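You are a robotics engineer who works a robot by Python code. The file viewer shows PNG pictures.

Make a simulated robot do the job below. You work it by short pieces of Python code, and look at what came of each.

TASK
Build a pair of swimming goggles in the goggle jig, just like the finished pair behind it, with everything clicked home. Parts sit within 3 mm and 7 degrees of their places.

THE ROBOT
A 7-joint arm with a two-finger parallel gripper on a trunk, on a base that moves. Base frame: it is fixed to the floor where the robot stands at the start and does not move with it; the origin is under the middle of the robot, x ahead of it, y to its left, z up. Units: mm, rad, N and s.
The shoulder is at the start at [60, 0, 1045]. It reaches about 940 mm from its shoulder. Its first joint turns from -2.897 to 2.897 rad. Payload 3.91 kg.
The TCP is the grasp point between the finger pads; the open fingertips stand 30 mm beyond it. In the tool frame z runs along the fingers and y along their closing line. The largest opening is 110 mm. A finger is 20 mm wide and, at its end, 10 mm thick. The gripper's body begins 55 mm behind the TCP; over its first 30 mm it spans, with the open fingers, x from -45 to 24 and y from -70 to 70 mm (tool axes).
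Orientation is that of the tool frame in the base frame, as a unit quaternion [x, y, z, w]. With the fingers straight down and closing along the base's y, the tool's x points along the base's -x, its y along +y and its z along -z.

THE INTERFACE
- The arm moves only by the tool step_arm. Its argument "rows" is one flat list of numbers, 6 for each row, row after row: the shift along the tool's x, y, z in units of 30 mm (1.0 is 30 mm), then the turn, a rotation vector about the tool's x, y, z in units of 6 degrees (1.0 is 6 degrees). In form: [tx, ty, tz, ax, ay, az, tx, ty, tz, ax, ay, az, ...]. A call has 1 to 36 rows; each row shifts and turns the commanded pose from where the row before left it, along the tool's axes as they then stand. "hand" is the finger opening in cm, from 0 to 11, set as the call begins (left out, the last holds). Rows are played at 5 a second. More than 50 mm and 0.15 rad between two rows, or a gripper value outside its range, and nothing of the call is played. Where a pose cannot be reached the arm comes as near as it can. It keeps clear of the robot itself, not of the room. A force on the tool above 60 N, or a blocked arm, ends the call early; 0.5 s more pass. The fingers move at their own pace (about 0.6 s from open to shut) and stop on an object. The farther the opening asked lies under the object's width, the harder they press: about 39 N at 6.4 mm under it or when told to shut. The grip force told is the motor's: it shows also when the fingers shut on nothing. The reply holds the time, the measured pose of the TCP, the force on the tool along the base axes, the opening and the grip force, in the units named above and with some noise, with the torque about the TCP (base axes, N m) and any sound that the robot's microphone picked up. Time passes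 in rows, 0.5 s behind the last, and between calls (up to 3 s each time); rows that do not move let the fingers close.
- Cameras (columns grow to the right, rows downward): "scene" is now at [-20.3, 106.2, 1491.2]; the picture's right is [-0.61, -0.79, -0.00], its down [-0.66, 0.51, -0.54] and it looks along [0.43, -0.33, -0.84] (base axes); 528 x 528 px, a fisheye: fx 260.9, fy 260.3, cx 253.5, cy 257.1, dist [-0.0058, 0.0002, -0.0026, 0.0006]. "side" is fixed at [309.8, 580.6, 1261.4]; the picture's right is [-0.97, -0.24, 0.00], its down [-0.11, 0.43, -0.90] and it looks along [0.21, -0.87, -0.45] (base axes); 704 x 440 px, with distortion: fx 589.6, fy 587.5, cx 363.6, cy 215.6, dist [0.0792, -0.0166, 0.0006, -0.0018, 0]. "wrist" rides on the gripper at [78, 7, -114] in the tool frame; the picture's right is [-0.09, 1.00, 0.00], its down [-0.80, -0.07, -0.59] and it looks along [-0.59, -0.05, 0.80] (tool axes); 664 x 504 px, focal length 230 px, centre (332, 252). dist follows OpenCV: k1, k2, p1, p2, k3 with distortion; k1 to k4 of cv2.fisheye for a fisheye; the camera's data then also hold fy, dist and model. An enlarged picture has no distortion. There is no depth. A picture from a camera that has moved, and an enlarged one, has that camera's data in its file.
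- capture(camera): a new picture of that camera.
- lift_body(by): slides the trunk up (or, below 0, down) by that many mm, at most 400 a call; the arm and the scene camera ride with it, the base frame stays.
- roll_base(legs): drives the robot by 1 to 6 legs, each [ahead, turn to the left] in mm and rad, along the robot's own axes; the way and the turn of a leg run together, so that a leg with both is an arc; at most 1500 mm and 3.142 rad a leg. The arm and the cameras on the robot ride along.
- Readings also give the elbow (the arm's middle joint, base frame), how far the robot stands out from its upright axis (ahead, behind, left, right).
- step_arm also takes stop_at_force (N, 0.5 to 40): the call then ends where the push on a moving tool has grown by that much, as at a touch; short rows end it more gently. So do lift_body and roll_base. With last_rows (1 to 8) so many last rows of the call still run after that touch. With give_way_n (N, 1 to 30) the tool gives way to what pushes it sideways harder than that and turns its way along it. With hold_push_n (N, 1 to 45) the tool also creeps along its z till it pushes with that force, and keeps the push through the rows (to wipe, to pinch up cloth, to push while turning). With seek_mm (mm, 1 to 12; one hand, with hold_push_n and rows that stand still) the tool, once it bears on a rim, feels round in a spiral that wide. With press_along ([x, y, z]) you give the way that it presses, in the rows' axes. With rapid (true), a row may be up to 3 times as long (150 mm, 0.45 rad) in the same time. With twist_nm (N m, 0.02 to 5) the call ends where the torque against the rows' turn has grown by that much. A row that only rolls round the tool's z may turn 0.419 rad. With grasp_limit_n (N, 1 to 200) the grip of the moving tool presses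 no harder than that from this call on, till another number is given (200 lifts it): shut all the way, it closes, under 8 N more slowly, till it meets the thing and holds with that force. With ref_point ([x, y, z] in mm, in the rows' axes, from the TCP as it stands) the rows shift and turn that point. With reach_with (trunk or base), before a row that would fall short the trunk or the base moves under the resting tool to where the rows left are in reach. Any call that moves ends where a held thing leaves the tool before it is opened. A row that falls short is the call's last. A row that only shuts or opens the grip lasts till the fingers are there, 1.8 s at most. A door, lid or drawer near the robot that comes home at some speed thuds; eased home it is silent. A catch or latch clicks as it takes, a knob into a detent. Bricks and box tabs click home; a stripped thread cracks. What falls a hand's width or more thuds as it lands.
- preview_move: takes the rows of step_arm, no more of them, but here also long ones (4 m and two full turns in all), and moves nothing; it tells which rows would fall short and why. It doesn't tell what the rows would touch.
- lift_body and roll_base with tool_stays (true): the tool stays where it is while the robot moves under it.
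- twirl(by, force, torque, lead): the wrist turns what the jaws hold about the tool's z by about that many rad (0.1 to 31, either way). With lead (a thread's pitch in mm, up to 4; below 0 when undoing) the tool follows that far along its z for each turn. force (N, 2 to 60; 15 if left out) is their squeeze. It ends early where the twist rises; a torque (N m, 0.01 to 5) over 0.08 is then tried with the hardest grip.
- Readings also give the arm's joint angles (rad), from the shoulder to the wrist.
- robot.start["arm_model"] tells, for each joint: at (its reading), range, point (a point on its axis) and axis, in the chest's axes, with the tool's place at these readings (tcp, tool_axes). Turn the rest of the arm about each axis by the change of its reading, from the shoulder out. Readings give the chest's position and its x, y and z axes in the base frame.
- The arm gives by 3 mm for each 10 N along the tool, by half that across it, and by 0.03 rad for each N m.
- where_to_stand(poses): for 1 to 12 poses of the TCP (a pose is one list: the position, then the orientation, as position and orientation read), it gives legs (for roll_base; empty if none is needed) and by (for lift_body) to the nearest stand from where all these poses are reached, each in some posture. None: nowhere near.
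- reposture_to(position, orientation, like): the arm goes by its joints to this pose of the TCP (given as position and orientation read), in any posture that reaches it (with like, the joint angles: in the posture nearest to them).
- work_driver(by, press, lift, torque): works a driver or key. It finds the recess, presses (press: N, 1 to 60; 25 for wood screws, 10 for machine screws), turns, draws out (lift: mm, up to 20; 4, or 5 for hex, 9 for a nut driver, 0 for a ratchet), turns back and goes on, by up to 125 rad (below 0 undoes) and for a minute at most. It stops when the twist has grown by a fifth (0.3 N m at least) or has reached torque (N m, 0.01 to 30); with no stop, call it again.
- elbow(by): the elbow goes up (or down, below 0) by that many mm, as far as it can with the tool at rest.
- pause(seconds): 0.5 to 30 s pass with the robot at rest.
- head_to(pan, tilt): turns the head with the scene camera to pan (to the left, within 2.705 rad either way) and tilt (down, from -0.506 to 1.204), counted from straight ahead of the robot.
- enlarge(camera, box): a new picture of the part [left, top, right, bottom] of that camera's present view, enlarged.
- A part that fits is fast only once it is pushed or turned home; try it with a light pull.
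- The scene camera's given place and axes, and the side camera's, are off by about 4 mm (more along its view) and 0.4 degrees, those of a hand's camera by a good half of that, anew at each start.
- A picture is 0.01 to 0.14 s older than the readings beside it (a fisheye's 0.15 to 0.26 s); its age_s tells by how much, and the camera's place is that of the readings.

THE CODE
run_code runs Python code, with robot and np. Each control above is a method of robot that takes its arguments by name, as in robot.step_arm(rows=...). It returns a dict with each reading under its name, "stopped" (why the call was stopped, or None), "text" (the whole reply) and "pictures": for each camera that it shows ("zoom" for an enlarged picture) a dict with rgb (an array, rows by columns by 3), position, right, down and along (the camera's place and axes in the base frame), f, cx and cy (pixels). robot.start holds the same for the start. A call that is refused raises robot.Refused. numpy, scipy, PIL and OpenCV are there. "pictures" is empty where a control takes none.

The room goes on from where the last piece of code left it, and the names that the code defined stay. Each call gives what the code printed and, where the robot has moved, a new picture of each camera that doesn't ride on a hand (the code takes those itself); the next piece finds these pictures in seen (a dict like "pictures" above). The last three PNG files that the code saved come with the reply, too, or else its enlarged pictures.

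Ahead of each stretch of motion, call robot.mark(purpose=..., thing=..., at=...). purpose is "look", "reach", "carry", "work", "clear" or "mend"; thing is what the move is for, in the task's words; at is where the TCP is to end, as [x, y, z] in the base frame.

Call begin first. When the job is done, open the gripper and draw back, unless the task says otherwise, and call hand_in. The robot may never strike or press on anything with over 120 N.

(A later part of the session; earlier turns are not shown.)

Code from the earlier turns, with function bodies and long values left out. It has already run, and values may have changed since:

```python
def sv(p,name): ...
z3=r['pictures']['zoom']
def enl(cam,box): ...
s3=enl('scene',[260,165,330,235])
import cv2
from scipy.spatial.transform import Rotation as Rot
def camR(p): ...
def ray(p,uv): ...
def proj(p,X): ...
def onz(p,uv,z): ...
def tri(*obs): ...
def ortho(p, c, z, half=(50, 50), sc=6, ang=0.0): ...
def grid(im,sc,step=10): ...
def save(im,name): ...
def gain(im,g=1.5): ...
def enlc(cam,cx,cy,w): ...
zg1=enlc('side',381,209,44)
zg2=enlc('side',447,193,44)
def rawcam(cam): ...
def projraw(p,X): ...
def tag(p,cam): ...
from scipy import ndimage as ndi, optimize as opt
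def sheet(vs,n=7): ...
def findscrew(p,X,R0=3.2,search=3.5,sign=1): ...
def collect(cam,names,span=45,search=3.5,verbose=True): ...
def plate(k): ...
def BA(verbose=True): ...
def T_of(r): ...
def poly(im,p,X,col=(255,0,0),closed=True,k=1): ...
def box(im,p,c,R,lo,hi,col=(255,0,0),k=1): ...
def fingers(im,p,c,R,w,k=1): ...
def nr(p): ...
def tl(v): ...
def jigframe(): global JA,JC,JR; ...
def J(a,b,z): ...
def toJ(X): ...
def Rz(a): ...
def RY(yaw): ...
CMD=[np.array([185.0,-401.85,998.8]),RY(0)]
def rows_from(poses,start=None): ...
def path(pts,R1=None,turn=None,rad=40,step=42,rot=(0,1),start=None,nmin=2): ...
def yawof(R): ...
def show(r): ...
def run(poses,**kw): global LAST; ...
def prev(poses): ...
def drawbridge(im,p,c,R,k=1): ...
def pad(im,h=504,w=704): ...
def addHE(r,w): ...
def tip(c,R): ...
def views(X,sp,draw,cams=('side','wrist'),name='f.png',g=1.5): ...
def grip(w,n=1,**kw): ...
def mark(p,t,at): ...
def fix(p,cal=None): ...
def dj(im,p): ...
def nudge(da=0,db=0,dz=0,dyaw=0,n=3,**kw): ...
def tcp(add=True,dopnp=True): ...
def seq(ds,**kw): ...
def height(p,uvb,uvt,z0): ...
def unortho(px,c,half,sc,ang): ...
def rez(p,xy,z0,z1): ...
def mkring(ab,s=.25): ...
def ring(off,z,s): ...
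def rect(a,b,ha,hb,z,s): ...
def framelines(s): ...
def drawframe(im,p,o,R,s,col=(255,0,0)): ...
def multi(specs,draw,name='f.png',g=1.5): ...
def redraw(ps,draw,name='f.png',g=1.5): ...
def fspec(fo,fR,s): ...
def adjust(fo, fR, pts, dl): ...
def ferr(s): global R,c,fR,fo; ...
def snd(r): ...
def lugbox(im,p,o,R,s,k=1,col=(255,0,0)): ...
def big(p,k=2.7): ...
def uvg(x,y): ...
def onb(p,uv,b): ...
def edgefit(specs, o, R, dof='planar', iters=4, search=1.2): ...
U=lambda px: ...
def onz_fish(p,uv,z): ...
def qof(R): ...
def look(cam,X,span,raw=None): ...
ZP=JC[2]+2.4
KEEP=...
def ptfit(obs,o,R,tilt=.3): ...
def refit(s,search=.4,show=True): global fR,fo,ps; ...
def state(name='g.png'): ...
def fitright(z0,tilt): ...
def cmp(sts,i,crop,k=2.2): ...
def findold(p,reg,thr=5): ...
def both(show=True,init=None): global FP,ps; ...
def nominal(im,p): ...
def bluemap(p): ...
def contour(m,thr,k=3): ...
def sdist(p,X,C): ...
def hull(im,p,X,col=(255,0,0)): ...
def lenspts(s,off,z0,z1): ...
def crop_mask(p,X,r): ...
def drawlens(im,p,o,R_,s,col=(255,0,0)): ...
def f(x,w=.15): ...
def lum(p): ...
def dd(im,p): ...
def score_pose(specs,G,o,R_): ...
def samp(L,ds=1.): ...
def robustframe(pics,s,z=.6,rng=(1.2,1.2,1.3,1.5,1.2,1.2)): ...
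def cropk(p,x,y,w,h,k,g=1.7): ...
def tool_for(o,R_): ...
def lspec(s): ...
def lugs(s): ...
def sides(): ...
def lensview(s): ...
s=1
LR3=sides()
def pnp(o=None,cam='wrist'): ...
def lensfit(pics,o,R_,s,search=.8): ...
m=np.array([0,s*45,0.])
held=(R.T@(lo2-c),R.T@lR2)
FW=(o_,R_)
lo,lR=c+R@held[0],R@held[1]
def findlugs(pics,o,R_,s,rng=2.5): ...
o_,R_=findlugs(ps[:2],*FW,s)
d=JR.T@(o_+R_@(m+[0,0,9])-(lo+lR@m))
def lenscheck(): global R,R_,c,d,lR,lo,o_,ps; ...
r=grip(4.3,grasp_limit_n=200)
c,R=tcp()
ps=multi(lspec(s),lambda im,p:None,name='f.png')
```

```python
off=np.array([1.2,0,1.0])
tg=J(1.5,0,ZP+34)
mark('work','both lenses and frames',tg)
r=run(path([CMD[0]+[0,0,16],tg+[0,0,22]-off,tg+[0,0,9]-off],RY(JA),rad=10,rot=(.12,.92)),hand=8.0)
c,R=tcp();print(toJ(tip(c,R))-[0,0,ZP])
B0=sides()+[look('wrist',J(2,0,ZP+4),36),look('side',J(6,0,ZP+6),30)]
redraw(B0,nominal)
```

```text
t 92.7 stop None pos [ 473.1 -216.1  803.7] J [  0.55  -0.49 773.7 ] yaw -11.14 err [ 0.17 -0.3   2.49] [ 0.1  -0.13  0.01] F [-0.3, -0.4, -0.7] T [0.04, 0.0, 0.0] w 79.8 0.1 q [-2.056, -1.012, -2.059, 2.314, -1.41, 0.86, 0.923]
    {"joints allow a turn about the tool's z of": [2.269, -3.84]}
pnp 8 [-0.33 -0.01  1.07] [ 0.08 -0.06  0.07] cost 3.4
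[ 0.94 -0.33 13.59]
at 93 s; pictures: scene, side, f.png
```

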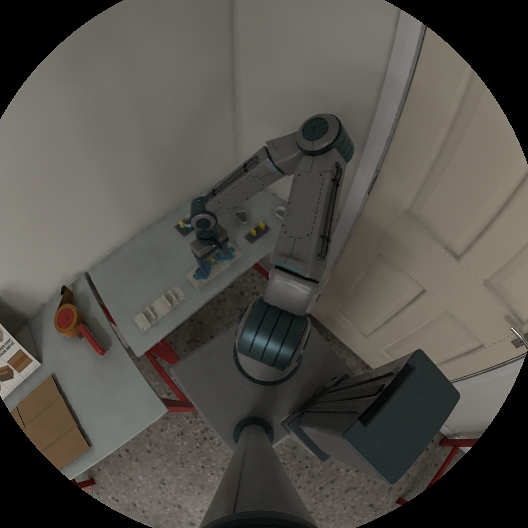

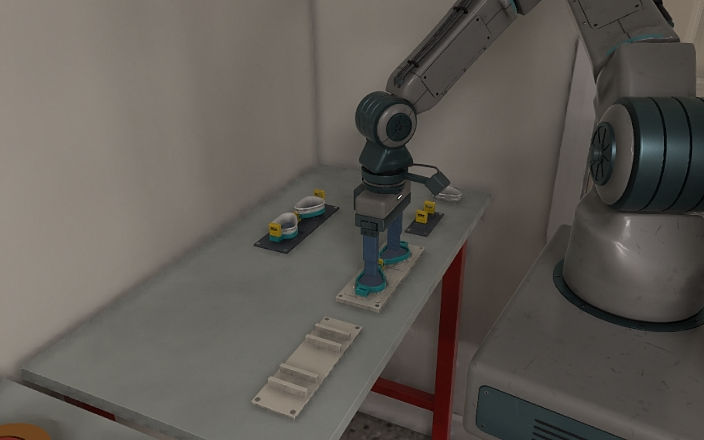

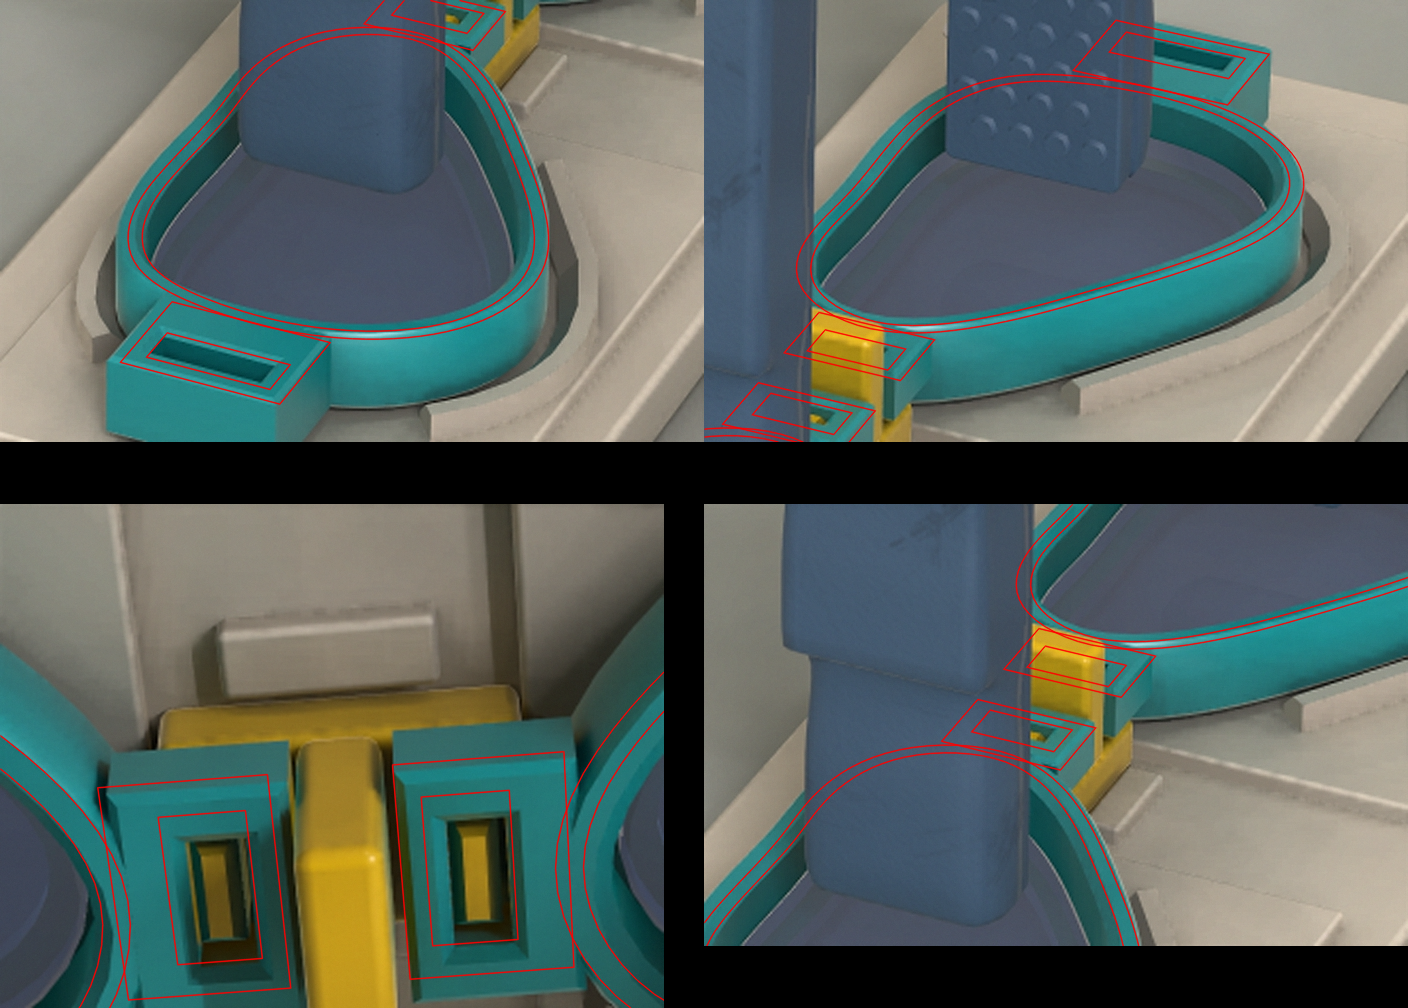

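```python
r=seq([(0,0,-2.8),(0,0,-2.8),(0,0,-2.2),(0,0,-1.2),(0,0,-.9),(0,0,0),(0,0,0)])
print(snd(r));c,R=tcp();print(toJ(tip(c,R))-[0,0,ZP])
B1=sides()+[look('wrist',J(2,0,ZP+4),36),look('side',J(6,0,ZP+6),30)]
redraw(B1,nominal)
```

```text
t 94.2 stop None pos [ 474.3 -215.8  794.6] J [  1.66   0.03 764.6 ] yaw -11.14 err [1.37 0.   3.29] [ 0.09 -0.24  0.01] F [-0.5, 0.1, 3.0] T [0.02, -0.03, 0.02] w 79.8 0.0 q [-2.066, -1.028, -2.08, 2.311, -1.442, 0.853, 0.941]
    {'mean force': [0.19, 0.23, 4.3], "joints allow a turn about the tool's z of": [2.269, -3.84]}
['mean force: [0.19, 0.23, 4.3]']
pnp 7 [ 1.13 -1.63  1.82] [-0.01 -0.1   0.1 ] cost 8.4
[ 0.69 -0.48  4.46]
at 94 s; pictures: scene, side, f.png
```

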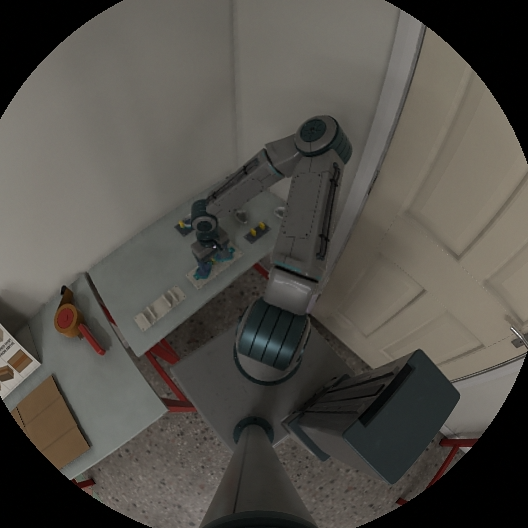

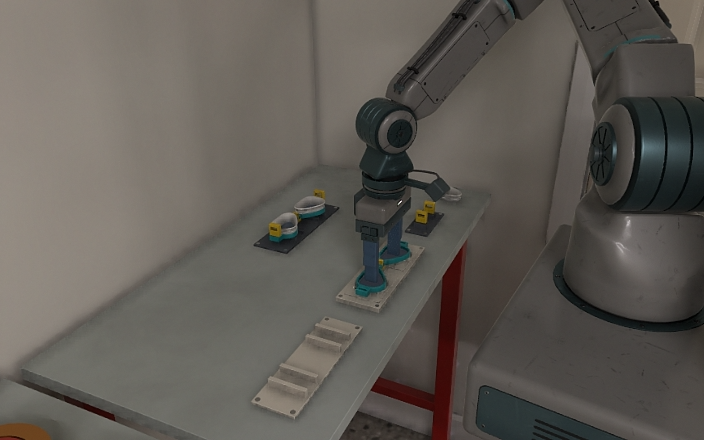

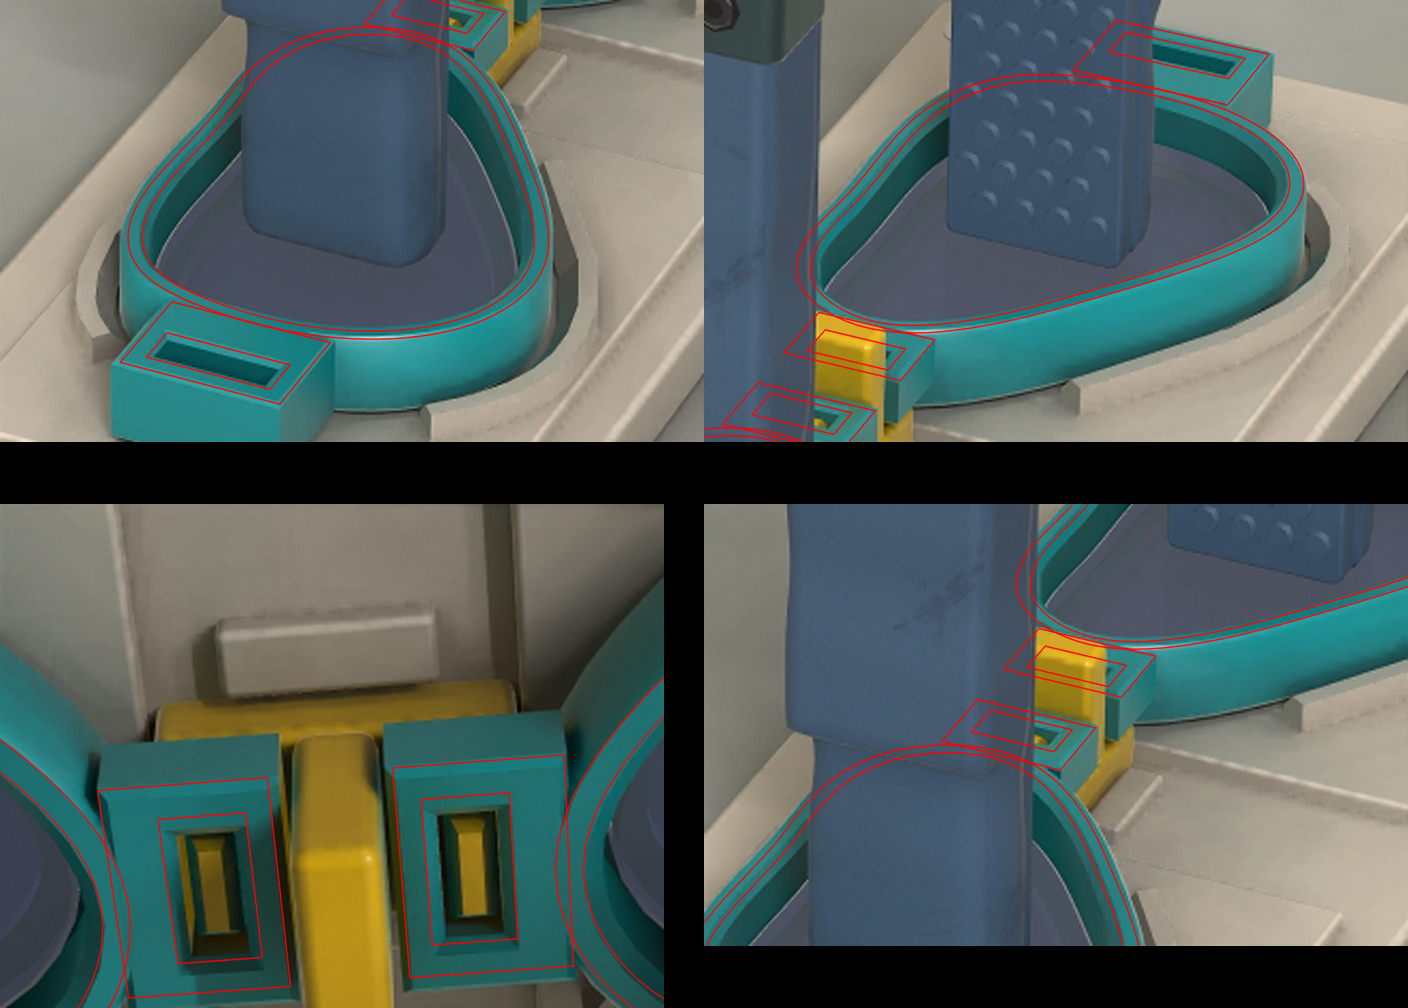

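```python
r=seq([(0,0,-2.15)]*7+[(0,0,0)]*3)
print(snd(r));c,R=tcp();print(toJ(tip(c,R))-[0,0,ZP])
B2=sides()+[look('wrist',J(2,0,ZP+4),36),look('side',J(6,0,ZP+6),30)]
redraw(B2,nominal)
```

```text
t 96.3 stop None pos [ 473.9 -214.8  794.5] J [  1.08   0.94 764.5 ] yaw -11.02 err [ 0.97  1.   18.24] [-0.04 -0.46  0.12] F [-1.6, -4.2, 43.5] T [0.2, 0.01, 0.03] w 79.8 0.3 q [-2.068, -1.033, -2.084, 2.309, -1.449, 0.85, 0.942]
    {'mean force': [-2.4, -3.51, 43.56], "joints allow a turn about the tool's z of": [2.094, -3.84], 'heard': 'snap'}
['mean force: [-2.4, -3.51, 43.56]', 'heard: snap']
pnp 7 [ 0.31 -0.47  1.1 ] [0.03 0.01 0.07] cost 3.1
[ 0.71 -0.32  3.67]
at 96 s; pictures: scene, side, f.png
```

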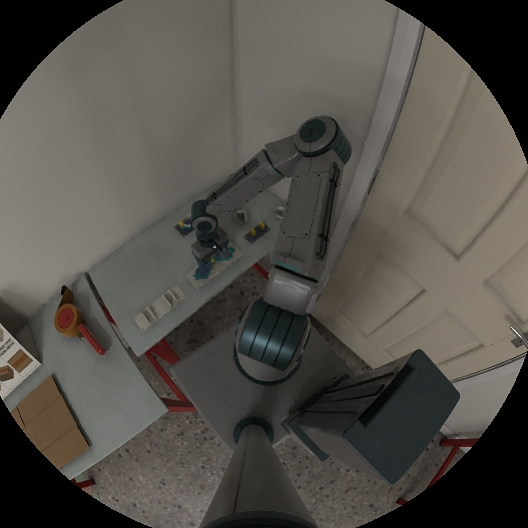

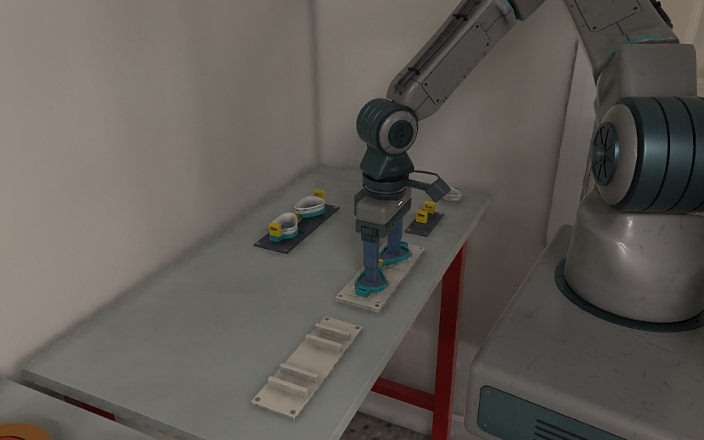

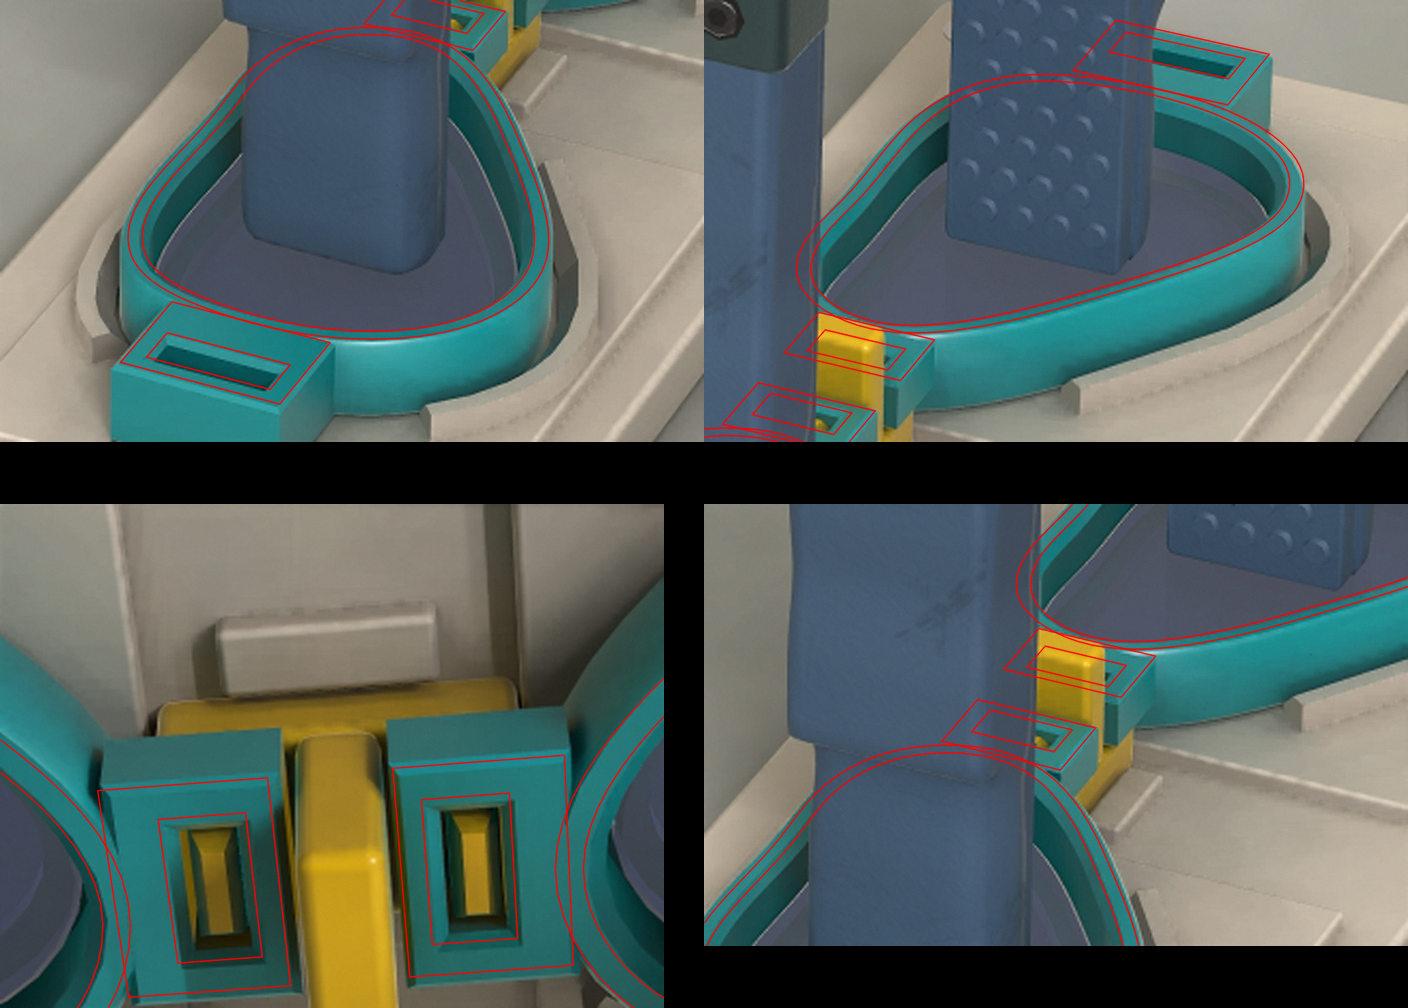

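```python
mark('clear','both lenses and frames',CMD[0]+[0,0,32])
r=run([(CMD[0]+[0,0,h],CMD[1]) for h in(5,13,23,32)])
print(snd(r));c,R=tcp();print(toJ(tip(c,R))-[0,0,ZP])
B3=sides()+[look('wrist',J(2,0,ZP+4),36),look('side',J(6,0,ZP+6),30)]
redraw(B3,nominal)
ims=[cropk(p,x,y,110,150,4.2,2.2) for (x,y) in((110,150),(470,100)) for p in(LR3[1],B2[1],B3[1])]
save(sheet(ims,3),'g.png')
```

```text
t 97.6 stop None pos [ 472.6 -215.2  811. ] J [ -0.12   0.29 781.  ] yaw -11.02 err [-0.33  0.6   2.74] [0.   0.   0.12] F [0.6, -0.4, 1.0] T [0.02, 0.02, 0.01] w 79.8 0.0 q [-2.044, -0.998, -2.037, 2.318, -1.388, 0.869, 0.909]
    {"joints allow a turn about the tool's z of": [2.269, -3.84]}
[]
pnp 8 [-0.43 -1.75  1.36] [ 0.07  0.02 -0.08] cost 6.6
[ 0.23  0.22 20.43]
at 98 s; pictures: scene, side, f.png, g.png
```

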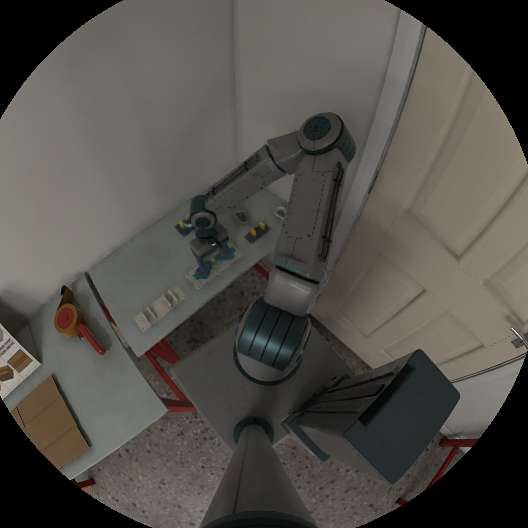

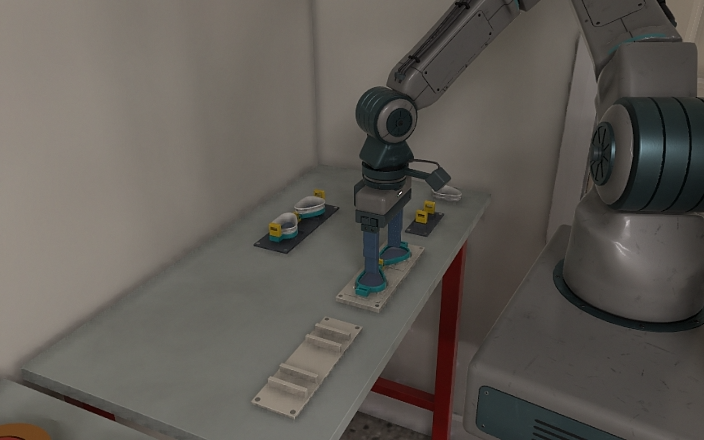

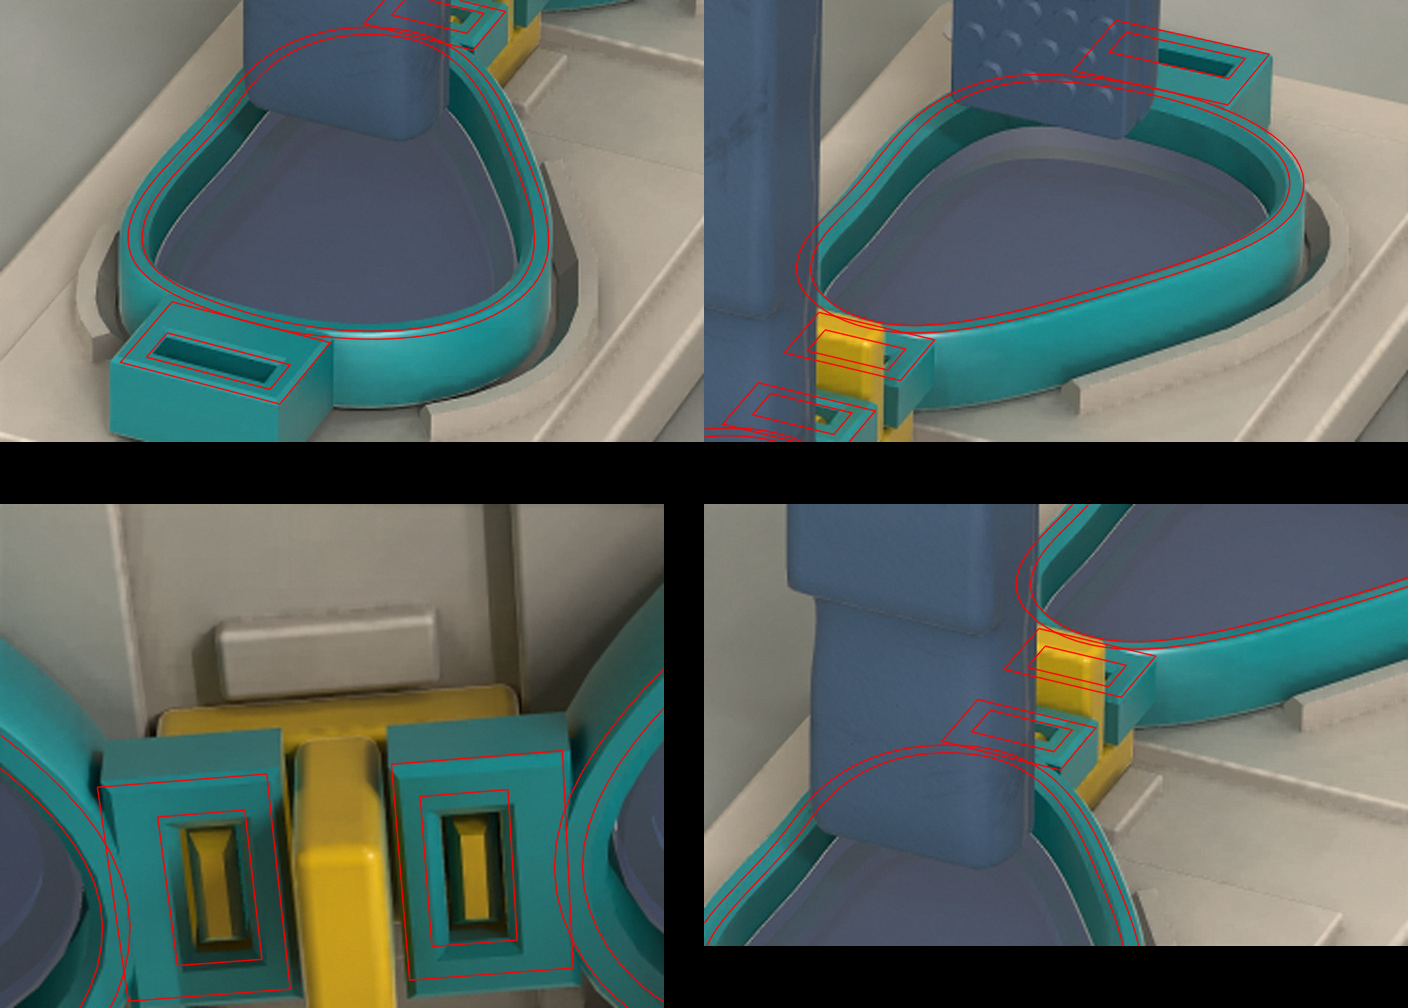

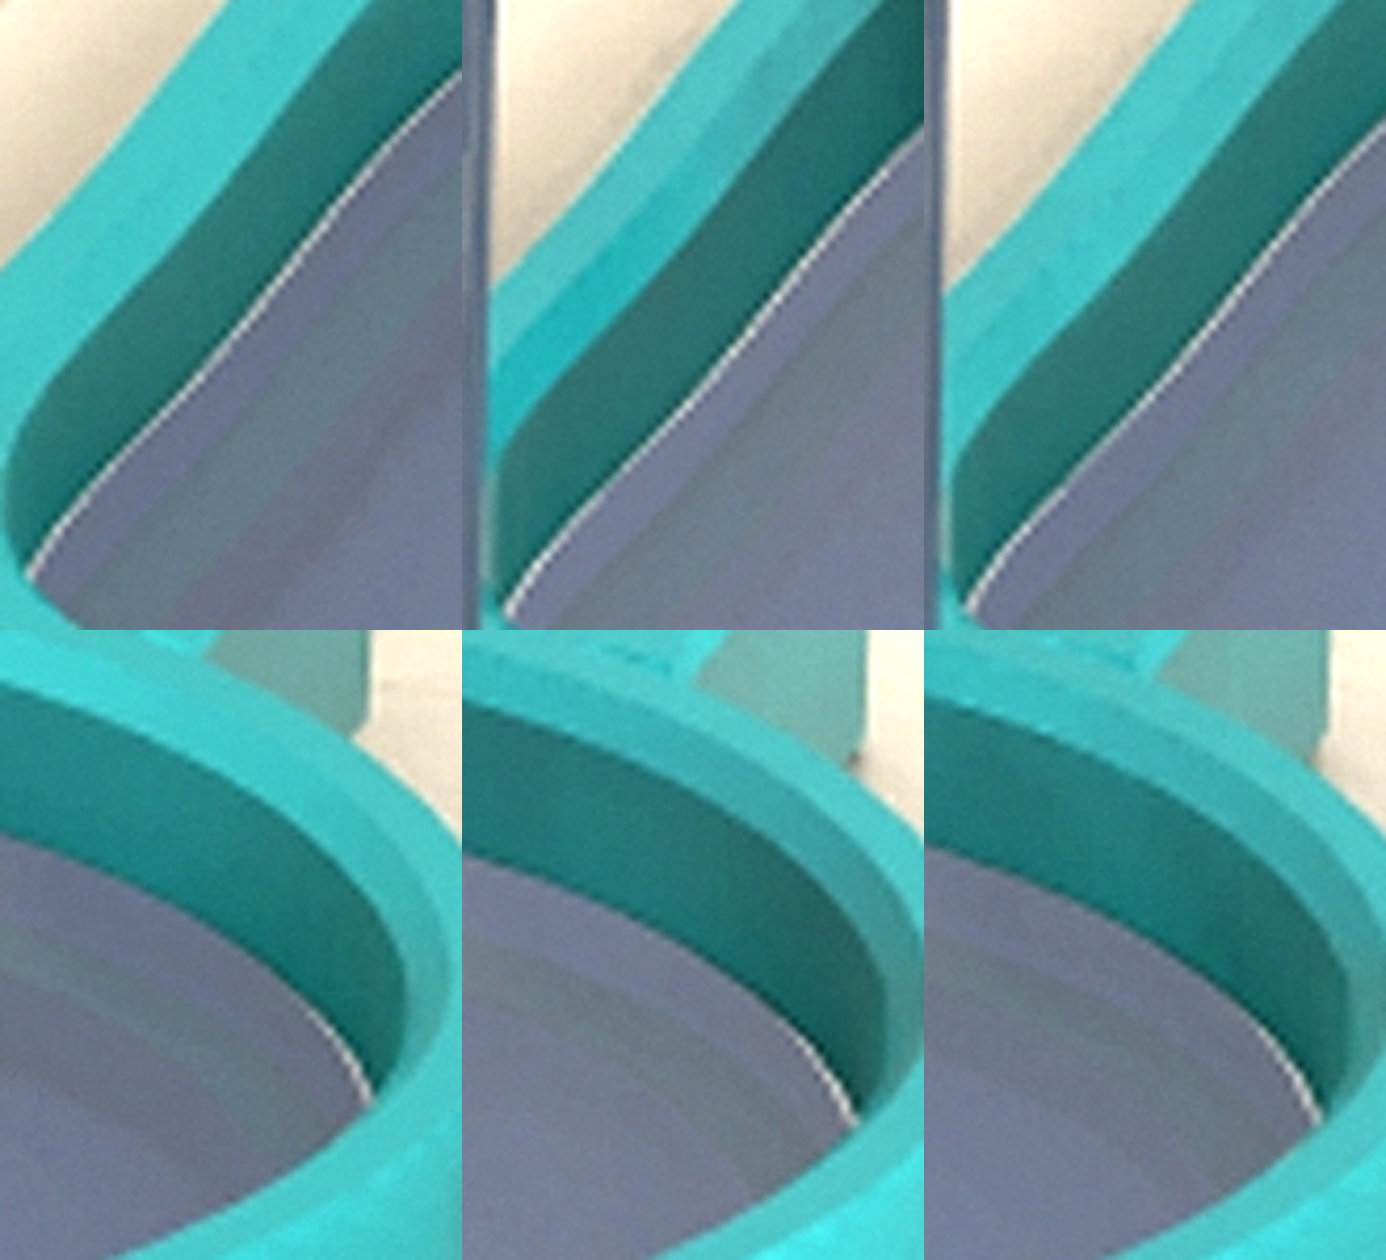

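```python
save(np.vstack([np.hstack([cropk(B[3],325,110,125,190,3.0) for B in(B0,B1,B2,B3)]),np.hstack([cv2.resize(grid(gain(ortho(B[2],J(6,0,0),zz,(12.5,12.5),15,JA),1.8),15,2.5),(375,375)) for B in(B0,B1,B2,B3) for zz in(775.0,)]),np.hstack([grid(gain(ortho(B[2],J(6,0,0),ZP+9,(12.5,12.5),15,JA),1.8),15,2.5) for B in(B0,B1,B2,B3)])]),'g.png')
def glint(p,X,r=9):
    uv=proj(p,X);x,y=int(uv[0]),int(uv[1]);a=p['rgb'][y-r:y+r+1,x-r:x+r+1].astype(float);b=ndi.gaussian_filter(np.where(a[...,0]>a[...,1],a[...,2]+a[...,1]*.5,0),1.0)
    j=np.unravel_index(b.argmax(),b.shape);w=np.clip(b-(b.max()-.3*(b.max()-np.median(b))),0,None);cy,cx=ndi.center_of_mass(w);return np.array([x-r+cx,y-r+cy])
for B in (B0,B1,B2,B3):
    a=glint(B[3],J(1.9,2.6,774.9),7);b=glint(B[2],J(2.0,2.3,775.1),12);X,e=tri((B[3],a),(B[2],b));print(a,b,toJ(X),e)
```

```text
[380.81 156.26] [371.72 354.29] [  2.08   2.03 774.95] [0.01, 0.01]
[382.81 159.5 ] [368.18 354.23] [  1.94   1.85 774.51] [0.01, 0.01]
[381.45 159.51] [372.92 356.12] [  1.98   2.07 774.61] [0.01, 0.01]
[381.53 155.97] [370.24 351.28] [  2.     2.03 775.  ] [0.01, 0.01]
at 98 s; pictures: g.png
```

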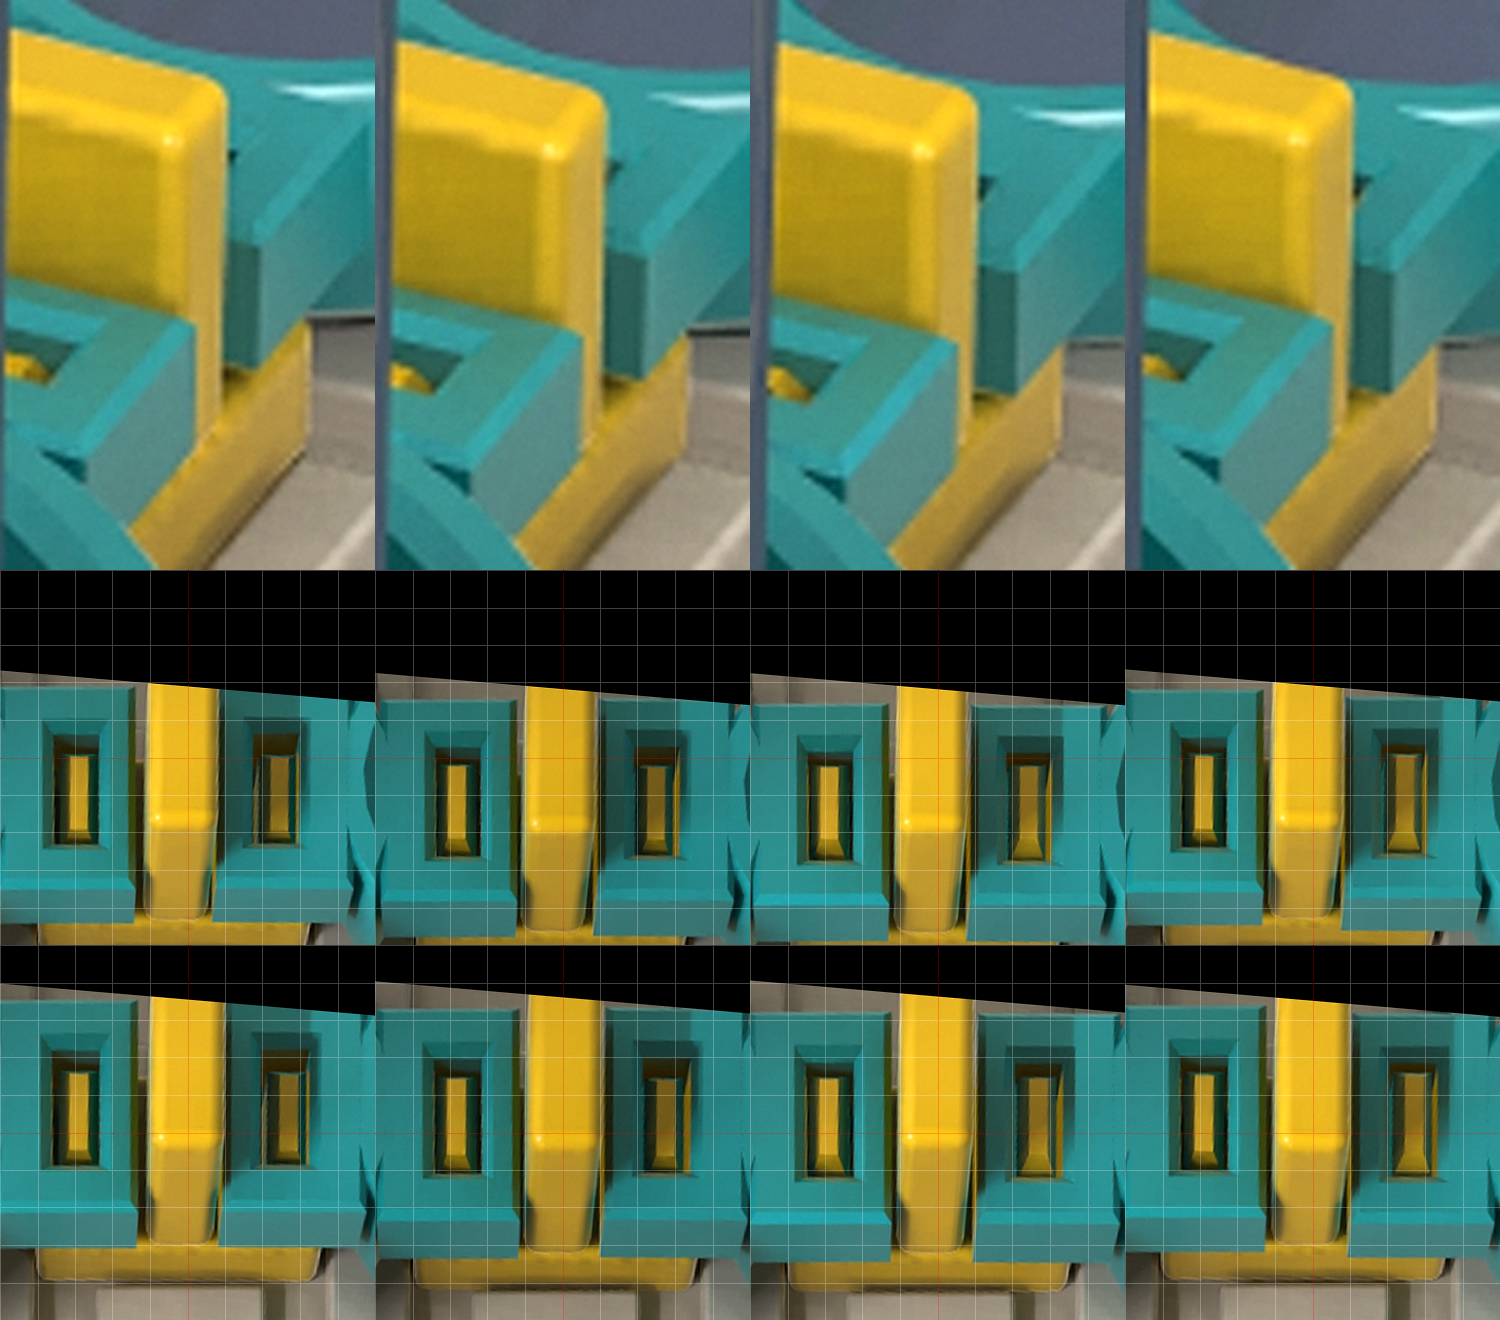

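```python
print(CMD, toJ(CMD[0]))
```

```text
[array([ 472.93, -215.8 ,  808.26]), array([[-0.98,  0.19,  0.  ],
       [ 0.19,  0.98,  0.  ],
       [ 0.  ,  0.  , -1.  ]])] [  0.32  -0.23 808.26]
at 98 s; pictures: none, as the robot has not moved
```

```python
ps=multi([('side',J(0,45,ZP+6),75),('side',J(0,-45,ZP+6),75),('wrist',J(0,45,ZP+6),110),('wrist',J(0,-45,ZP+6),110)],nominal)
```

```text
at 98 s; pictures: f.png
```

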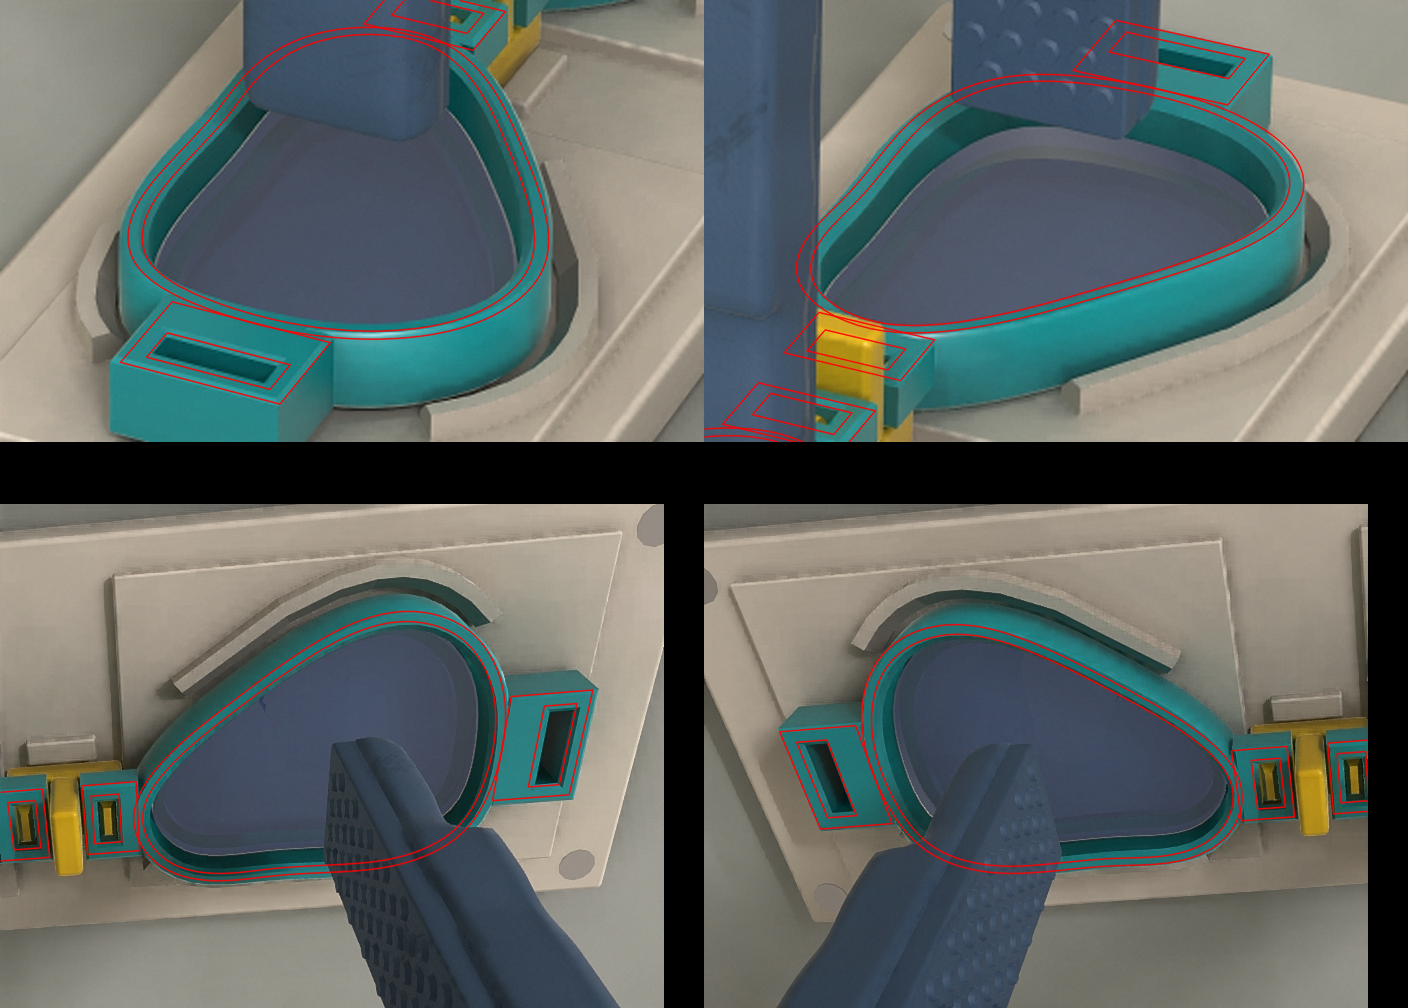

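```python
mark('work','left frame onto the nose bridge',J(0.3,0,ZP+3.7+30))
r=seq([(0,0,-5),(0,0,-6),(0,0,-4),(0,0,-3),(0,0,-3),(0,0,-3),(0,0,-3),(0,0,-2),(0,0,-1.5),(0,0,0),(0,0,0)])
print(snd(r))
ps=multi([('side',J(0,45,ZP+6),75),('side',J(0,-45,ZP+6),75),('wrist',J(0,45,ZP+6),110),('wrist',J(0,-45,ZP+6),110)],nominal)
```

```text
t 99.8 stop None pos [ 474.5 -216.2  793.1] J [  1.94  -0.32 763.1 ] yaw -11.14 err [ 1.57 -0.4  15.34] [-0.01 -0.11  0.01] F [-3.3, -2.2, 37.6] T [0.12, 0.08, 0.01] w 79.9 0.7 q [-2.072, -1.037, -2.084, 2.304, -1.445, 0.857, 0.941]
    {'mean force': [-2.97, -1.81, 38.18], "joints allow a turn about the tool's z of": [2.094, -3.84], 'heard': 'snap'}
['mean force: [-2.97, -1.81, 38.18]', 'heard: snap']
at 100 s; pictures: scene, side, f.png
```

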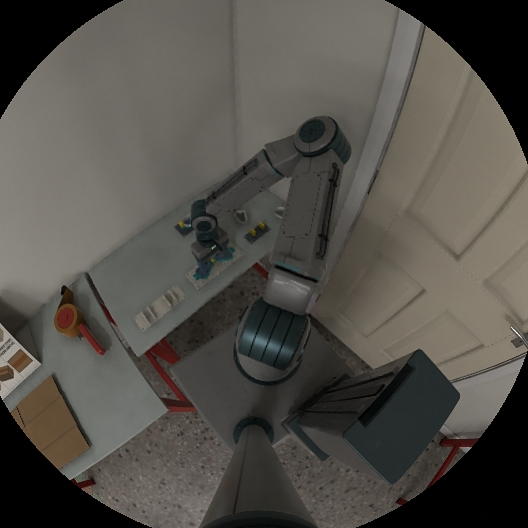

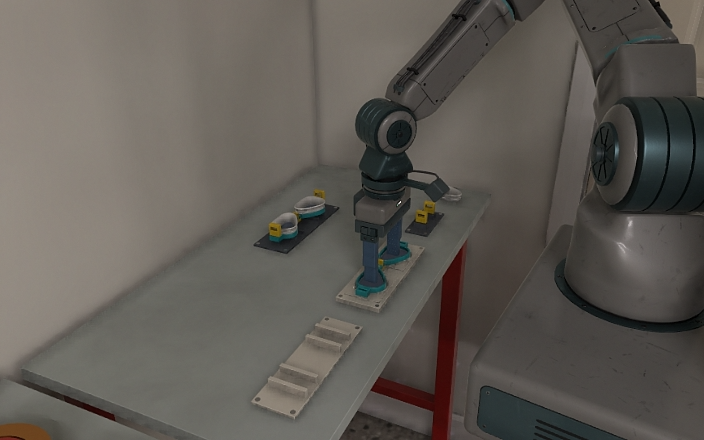

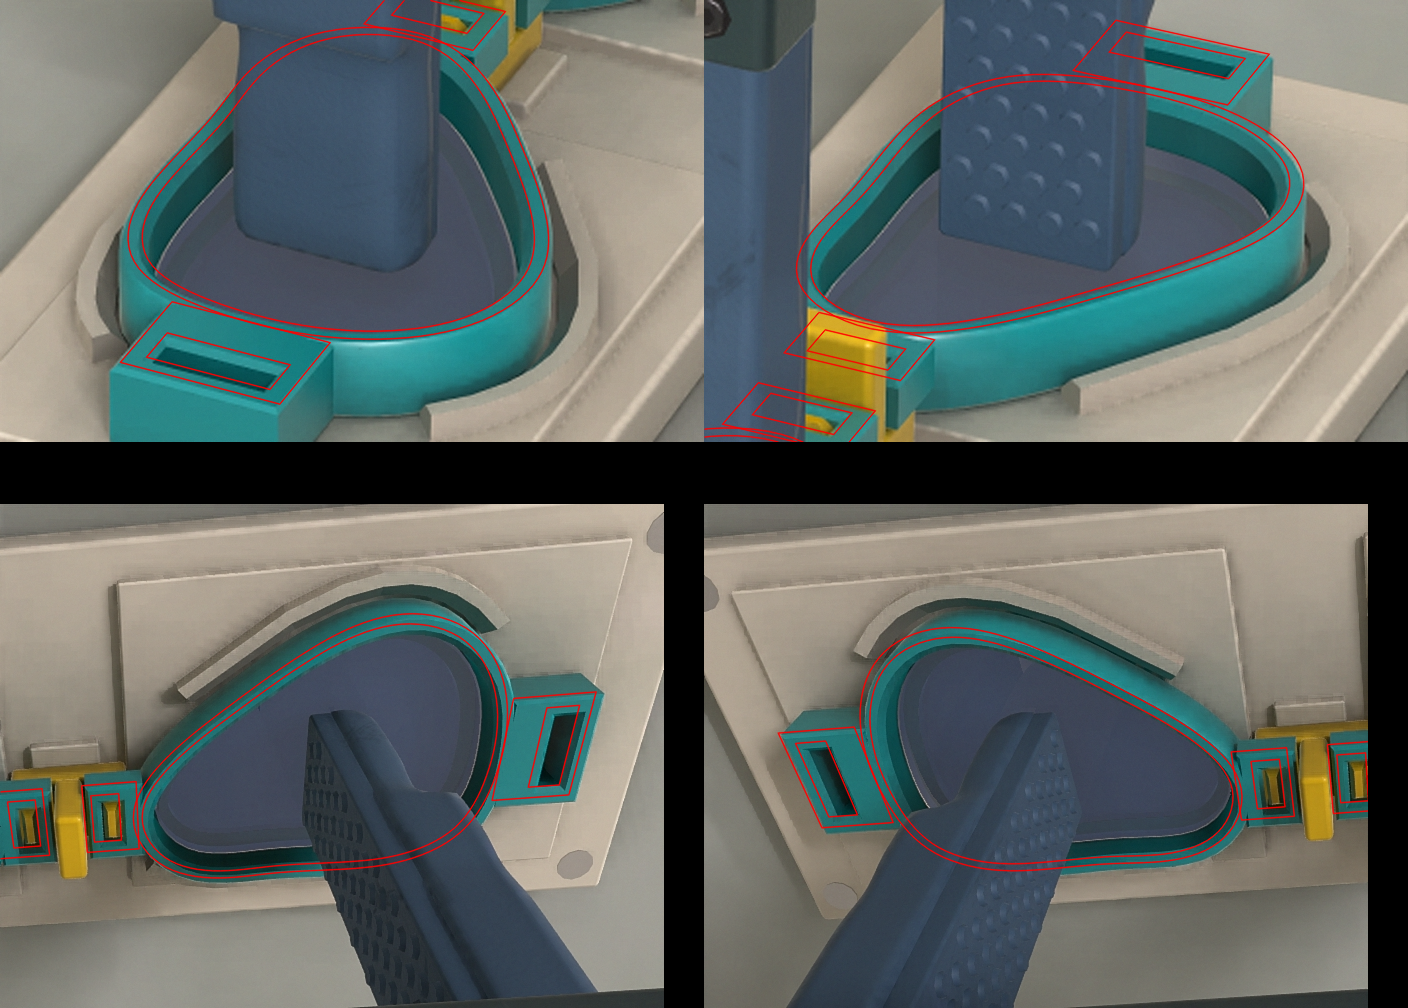

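```python
G1=np.array([520,-437,758.]);G2=np.array([400,-540,758.])
ps=multi([('scene',G1,110),('scene',G2,110),('side',G1,110),('side',G2,110),('wrist',G1,110),('wrist',J(0,-200,770),110)],lambda im,p:None,'f.png',1.7)
ps2=multi([('side',J(210,-45,770),100),('side',J(210,-135,770),100),('scene',J(210,-45,770),110),('wrist',J(210,-45,770),110)],lambda im,p:None,'g.png',1.7)
save(sheet([pad(gain(p['rgb'],1.6)) for p in [zg1,zg2,z3,s3,KEEP['g1'],KEEP['mod']]],2),'h.png')
```

```text
at 100 s; pictures: f.png, g.png, h.png
```

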